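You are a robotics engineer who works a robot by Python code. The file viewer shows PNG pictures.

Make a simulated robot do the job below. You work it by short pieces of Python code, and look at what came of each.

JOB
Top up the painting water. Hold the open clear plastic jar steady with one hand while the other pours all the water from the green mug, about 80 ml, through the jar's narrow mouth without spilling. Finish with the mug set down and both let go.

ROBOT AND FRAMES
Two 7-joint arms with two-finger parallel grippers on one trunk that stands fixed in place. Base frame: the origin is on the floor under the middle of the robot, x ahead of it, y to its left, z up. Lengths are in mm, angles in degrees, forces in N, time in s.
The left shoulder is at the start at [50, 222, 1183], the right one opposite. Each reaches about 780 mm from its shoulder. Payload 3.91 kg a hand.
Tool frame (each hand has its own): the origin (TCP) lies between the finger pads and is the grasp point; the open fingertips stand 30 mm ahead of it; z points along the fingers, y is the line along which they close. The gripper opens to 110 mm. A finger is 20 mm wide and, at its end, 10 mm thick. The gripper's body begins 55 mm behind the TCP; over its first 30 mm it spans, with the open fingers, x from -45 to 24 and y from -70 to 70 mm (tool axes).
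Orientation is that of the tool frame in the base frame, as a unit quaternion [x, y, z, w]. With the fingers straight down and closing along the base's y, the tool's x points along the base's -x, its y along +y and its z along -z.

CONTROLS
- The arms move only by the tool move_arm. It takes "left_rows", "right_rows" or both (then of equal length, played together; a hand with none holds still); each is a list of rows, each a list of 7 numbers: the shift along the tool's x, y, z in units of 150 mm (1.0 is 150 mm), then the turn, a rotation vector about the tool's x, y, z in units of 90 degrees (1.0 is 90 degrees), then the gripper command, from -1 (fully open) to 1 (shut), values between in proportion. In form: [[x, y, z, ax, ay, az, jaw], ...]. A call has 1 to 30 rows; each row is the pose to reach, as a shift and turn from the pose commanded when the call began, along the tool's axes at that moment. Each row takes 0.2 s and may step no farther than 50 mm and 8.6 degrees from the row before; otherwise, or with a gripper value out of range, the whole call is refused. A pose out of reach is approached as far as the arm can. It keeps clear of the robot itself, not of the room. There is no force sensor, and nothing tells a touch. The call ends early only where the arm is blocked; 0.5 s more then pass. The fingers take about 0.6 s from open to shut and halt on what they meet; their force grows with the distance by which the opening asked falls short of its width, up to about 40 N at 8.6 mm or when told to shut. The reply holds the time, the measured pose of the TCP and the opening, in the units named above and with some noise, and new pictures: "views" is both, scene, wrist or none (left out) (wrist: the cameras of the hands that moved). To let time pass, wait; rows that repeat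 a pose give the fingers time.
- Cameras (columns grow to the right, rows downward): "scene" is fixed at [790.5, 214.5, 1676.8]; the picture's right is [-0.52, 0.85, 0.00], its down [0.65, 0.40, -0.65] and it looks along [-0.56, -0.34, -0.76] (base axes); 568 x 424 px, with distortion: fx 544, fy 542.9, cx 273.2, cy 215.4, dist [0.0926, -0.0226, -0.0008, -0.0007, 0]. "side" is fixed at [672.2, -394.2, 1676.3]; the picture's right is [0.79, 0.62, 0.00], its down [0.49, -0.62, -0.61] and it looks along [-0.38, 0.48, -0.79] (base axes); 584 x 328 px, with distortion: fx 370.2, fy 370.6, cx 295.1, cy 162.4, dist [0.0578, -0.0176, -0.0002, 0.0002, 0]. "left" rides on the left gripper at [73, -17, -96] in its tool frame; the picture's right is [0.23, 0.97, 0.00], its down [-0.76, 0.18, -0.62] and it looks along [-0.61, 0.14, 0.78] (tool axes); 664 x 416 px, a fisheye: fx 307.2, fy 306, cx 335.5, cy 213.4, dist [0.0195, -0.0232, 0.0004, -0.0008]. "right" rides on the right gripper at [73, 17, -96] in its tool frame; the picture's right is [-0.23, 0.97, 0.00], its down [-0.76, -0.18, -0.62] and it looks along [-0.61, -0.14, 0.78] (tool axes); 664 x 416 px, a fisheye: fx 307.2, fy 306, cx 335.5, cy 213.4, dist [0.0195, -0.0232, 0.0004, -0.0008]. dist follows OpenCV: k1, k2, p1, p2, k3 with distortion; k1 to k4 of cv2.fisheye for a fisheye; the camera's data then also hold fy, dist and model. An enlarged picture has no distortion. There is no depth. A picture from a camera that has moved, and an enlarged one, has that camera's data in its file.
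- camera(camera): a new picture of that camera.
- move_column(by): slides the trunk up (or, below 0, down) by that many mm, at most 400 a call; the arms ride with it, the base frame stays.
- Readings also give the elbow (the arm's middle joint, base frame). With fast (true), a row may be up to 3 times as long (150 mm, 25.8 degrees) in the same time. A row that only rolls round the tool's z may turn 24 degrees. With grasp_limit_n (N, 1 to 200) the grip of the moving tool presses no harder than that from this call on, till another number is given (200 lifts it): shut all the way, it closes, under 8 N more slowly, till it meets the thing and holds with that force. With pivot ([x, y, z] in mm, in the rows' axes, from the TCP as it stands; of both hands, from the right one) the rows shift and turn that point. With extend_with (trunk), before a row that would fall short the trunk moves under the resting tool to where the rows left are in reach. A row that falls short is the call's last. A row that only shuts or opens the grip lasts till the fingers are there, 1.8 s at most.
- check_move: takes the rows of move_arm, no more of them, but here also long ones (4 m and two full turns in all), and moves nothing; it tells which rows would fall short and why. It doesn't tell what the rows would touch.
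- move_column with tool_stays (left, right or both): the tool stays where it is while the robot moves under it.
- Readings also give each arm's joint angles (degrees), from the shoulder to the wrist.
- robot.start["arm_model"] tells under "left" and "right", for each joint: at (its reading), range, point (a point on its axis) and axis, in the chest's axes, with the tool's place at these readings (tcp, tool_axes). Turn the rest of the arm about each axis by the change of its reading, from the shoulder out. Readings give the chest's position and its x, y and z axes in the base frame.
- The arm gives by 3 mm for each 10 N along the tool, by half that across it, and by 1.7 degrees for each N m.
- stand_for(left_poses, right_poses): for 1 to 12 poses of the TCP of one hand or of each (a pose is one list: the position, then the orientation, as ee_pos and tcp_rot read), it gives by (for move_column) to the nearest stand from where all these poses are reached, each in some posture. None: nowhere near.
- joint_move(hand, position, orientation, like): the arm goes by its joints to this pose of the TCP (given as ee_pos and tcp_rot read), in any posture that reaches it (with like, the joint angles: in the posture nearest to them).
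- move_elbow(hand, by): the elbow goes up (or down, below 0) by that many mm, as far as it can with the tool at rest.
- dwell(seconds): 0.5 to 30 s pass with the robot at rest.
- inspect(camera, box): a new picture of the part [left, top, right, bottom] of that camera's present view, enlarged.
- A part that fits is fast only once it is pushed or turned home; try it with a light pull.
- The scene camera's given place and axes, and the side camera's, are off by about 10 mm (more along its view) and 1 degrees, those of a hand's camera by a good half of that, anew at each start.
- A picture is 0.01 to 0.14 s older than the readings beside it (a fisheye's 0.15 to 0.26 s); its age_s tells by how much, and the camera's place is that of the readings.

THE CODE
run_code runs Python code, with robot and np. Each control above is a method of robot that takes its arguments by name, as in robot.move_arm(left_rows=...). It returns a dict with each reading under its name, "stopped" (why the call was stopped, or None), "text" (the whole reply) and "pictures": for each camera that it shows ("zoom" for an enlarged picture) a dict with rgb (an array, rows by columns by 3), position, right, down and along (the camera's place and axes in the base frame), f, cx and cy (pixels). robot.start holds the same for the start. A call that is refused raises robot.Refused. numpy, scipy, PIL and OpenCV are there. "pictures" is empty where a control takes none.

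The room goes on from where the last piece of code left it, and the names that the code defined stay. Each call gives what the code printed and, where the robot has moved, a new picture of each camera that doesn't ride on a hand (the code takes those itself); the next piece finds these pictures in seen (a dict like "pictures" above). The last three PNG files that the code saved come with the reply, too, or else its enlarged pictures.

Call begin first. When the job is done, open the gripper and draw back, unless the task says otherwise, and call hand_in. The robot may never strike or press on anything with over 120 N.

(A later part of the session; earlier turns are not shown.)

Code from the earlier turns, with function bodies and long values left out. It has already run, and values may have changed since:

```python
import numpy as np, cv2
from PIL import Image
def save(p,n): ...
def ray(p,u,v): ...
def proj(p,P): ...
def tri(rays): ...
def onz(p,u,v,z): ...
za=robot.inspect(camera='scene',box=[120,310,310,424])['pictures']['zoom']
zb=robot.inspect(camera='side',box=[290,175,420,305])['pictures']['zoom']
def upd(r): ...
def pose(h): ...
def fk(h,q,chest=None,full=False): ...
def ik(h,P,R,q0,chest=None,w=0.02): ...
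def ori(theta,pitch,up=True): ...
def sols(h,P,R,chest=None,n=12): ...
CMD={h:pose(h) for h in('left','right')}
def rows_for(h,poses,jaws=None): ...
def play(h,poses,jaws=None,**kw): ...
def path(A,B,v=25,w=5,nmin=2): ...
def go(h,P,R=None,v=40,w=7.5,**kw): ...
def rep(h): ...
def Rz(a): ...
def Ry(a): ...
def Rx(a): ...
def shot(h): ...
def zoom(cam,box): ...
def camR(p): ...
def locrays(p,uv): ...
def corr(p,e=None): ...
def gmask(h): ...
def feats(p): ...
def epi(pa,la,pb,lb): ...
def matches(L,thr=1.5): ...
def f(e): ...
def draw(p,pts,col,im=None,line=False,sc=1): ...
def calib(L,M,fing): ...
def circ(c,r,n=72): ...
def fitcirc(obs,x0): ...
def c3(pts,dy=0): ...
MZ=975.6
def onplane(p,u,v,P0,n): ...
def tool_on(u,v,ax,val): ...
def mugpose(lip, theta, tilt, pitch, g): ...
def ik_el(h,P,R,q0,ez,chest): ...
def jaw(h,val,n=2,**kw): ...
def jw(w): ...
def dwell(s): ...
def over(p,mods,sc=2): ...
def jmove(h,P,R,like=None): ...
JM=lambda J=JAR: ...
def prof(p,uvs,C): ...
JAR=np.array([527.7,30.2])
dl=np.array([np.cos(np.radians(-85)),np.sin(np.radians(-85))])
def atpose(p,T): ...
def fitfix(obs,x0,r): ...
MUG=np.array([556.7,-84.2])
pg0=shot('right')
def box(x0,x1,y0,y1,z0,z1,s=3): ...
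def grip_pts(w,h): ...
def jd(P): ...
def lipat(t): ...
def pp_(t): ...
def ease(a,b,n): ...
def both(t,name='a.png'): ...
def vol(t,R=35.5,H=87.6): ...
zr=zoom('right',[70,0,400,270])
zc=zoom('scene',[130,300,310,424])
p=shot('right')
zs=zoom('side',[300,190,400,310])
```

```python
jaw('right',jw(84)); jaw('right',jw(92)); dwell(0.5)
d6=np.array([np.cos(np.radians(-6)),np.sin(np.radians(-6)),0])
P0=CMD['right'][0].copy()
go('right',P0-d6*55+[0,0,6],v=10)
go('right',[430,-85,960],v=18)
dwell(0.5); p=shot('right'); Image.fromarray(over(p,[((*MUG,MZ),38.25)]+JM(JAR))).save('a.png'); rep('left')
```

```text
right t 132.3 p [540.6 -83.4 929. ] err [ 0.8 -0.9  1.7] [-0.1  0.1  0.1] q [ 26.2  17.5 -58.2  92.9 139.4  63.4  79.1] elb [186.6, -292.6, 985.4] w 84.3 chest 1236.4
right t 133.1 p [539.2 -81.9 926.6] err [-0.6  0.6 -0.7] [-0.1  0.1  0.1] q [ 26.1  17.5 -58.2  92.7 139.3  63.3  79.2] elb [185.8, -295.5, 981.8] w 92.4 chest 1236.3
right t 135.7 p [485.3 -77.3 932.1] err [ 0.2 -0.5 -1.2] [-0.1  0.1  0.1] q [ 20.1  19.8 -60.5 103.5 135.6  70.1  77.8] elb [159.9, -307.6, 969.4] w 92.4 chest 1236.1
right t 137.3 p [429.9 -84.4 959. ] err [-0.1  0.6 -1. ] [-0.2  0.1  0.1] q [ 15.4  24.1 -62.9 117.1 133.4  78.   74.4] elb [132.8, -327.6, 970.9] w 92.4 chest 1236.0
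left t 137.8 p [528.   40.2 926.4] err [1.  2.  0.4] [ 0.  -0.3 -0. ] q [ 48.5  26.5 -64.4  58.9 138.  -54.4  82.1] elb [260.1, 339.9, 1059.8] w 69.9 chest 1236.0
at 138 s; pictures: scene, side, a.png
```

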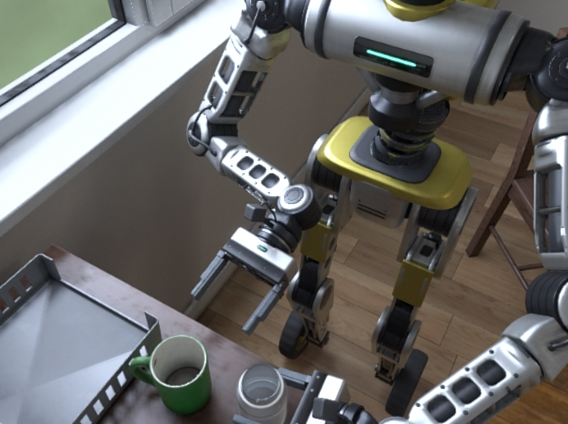

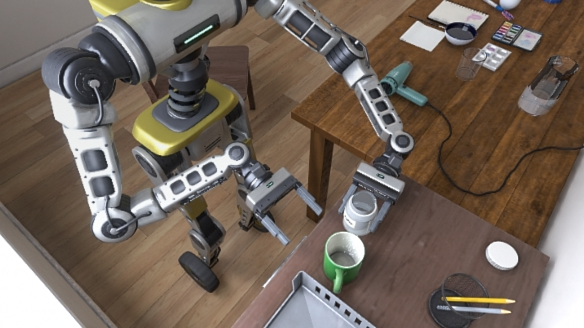

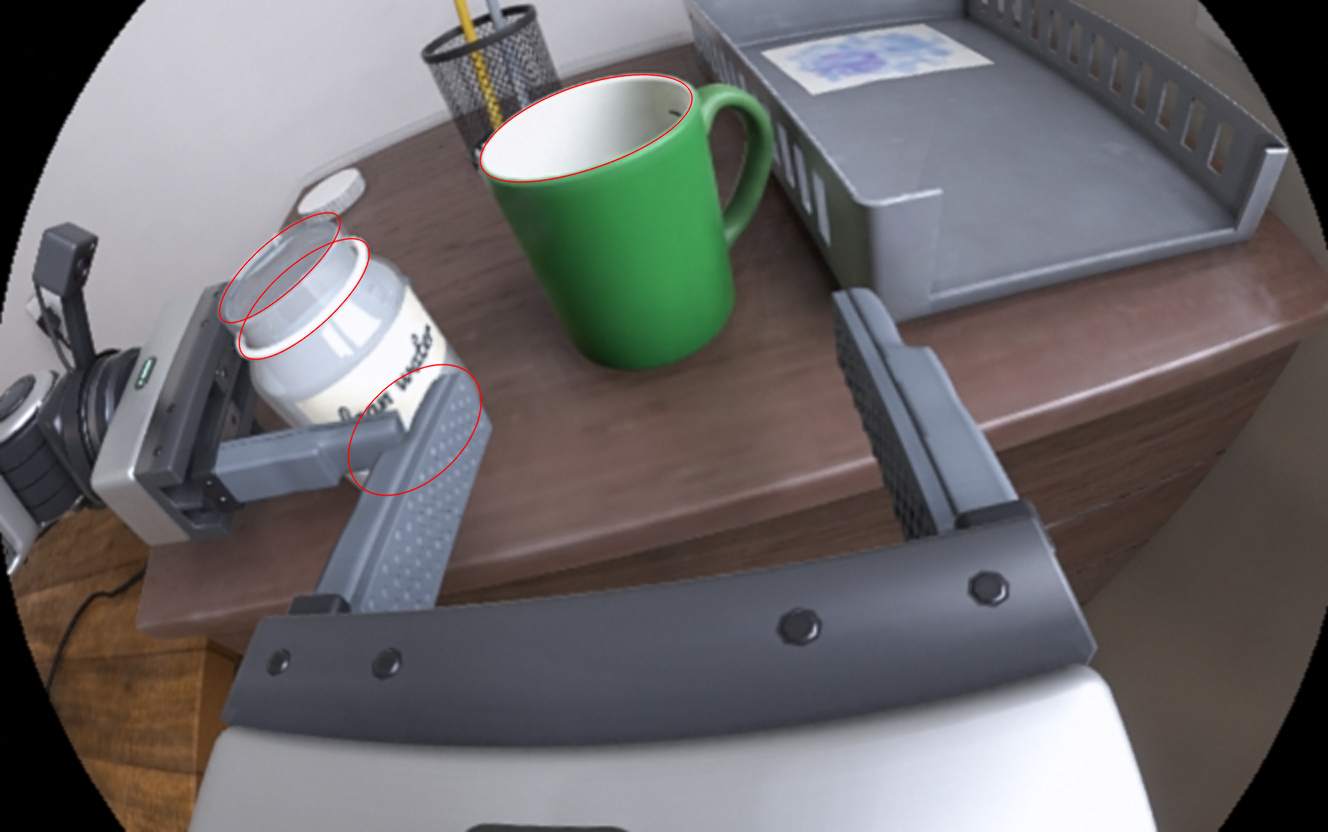

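```python
play('left',[CMD['left']]*6,[jw(w) for w in (66,69.5,73,76.5,80,84)]); rep('left')
jaw('left',-1); dwell(0.5)
go('left',np.r_[JAR-75*dl,940],v=12)
go('left',[517,160,985],ori(-85,25),v=20)
go('right',[400,-110,1000],ori(0,20),v=20); jaw('right',-1)
dwell(1.5)
zl=zoom('left',[200,0,460,230]); zr=zoom('right',[140,40,420,290])
Image.fromarray(np.hstack([zl['rgb'],zr['rgb']])).save('a.png')
zc=zoom('scene',[120,310,310,424]); zs=zoom('side',[290,175,420,305])
Image.fromarray(np.hstack([za['rgb'],zc['rgb']])).save('b.png')
Image.fromarray(np.hstack([zb['rgb'],zs['rgb']])).save('c.png')
```

```text
left t 139.2 p [527.8  40.1 926.3] err [0.8 1.9 0.3] [ 0.1 -0.2 -0.1] q [ 48.5  26.4 -64.4  58.9 138.  -54.4  82.1] elb [260.1, 339.9, 1059.8] w 83.4 chest 1236.0
left t 140.0 p [527.8  40.1 926.3] err [0.8 1.9 0.3] [ 0.1 -0.2 -0.1] q [ 48.5  26.4 -64.4  58.9 138.  -54.4  82.1] elb [260.1, 339.9, 1059.8] w 109.6 chest 1236.0
left t 142.6 p [521.6 103.8 939.4] err [ 0.4 -1.1 -0.6] [ 0.1 -0.1 -0.2] q [ 48.1  34.9 -62.9  62.  141.  -59.8  81. ] elb [246.0, 378.8, 1075.6] w 109.6 chest 1236.2
left t 144.2 p [516.1 159.5 983.6] err [-0.9 -0.5 -1.4] [-0.  -0.1  0.1] q [ 54.8  46.5 -65.6  73.1 134.5 -60.5  93.7] elb [234.9, 425.8, 1116.7] w 109.6 chest 1236.2
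right t 145.7 p [ 400.5 -109.9  998.8] err [ 0.5  0.1 -1.2] [-0.1 -0.2  0.2] q [ 14.1  33.2 -59.2 133.5 145.5  79.7  65.7] elb [123.2, -370.6, 986.2] w 92.4 chest 1236.2
right t 146.4 p [ 400.6 -109.8  998.8] err [ 0.6  0.2 -1.2] [-0.1 -0.2  0.2] q [ 14.1  33.2 -59.2 133.5 145.5  79.7  65.7] elb [123.2, -370.6, 986.2] w 110.1 chest 1236.2
at 148 s; pictures: scene, side, a.png, b.png, c.png
```

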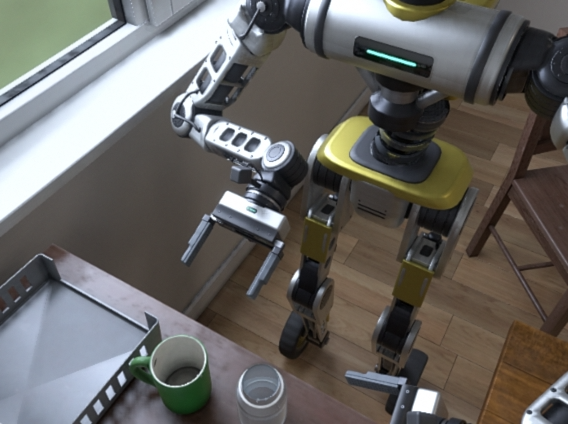

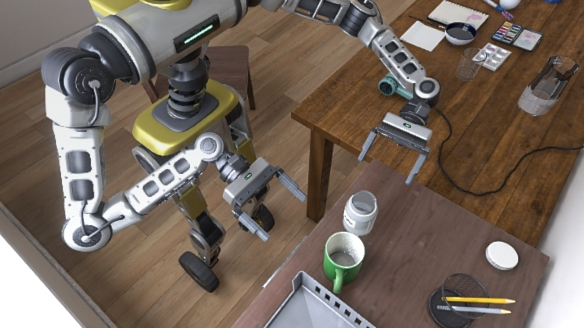

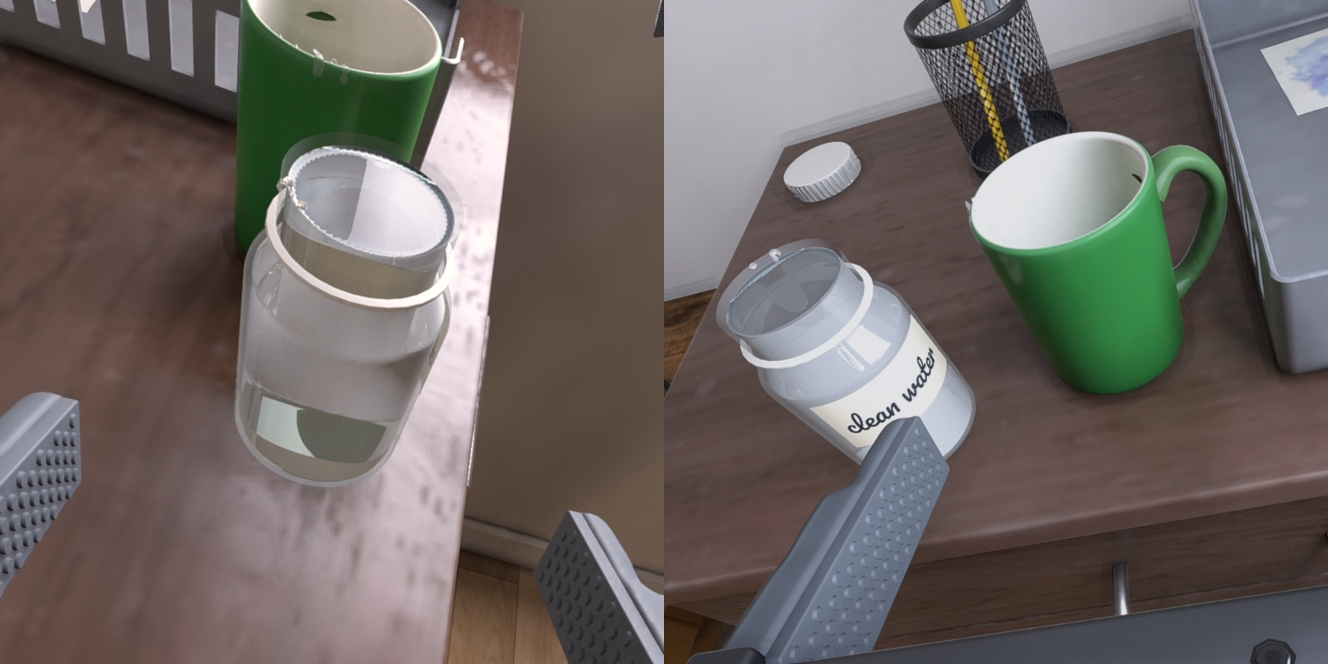

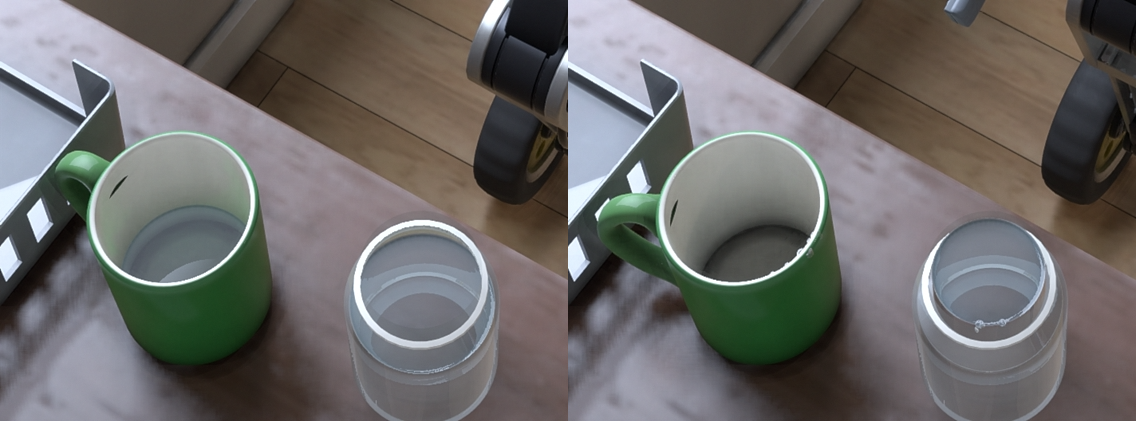

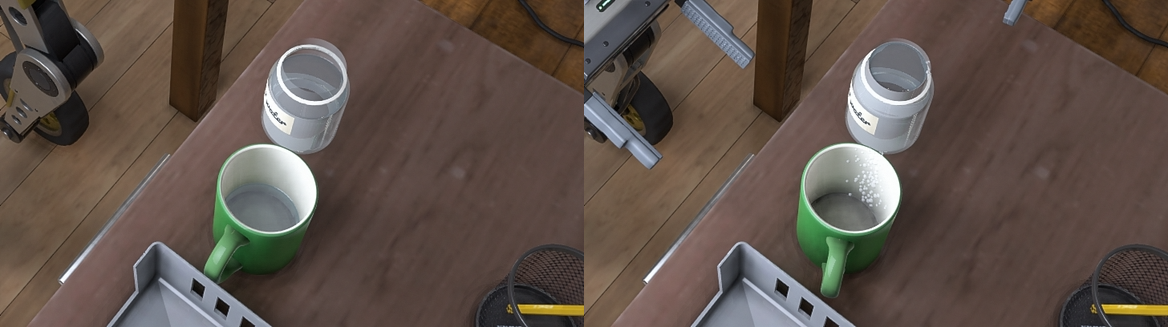

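```python
w2,e=fitcirc([(corr(zl),np.array([(287,190),(300,158),(335,147),(400,165),(445,195),(455,225),(435,252),(390,258),(330,235)])),(corr(zr),np.array([(727,315),(745,282),(810,248),(840,258),(835,285),(790,325),(750,336)])-[664,0])],[528,30,977,25]); print(w2,e)
z=np.linspace(945.9,w2[2],200); r=np.interp(z,[946,952,963,982],[33.9,33.9,w2[3],w2[3]]); print('added ml',np.sum(np.pi*r*r)*(z[1]-z[0])/1000)
```

```text
[527.4  29.2 980.8  25.3] 1.2894827660778838
added ml 88.77239911912811
at 148 s; pictures: none, as the robot has not moved
```

Request:
hand_in()

```text
Handed in.
```

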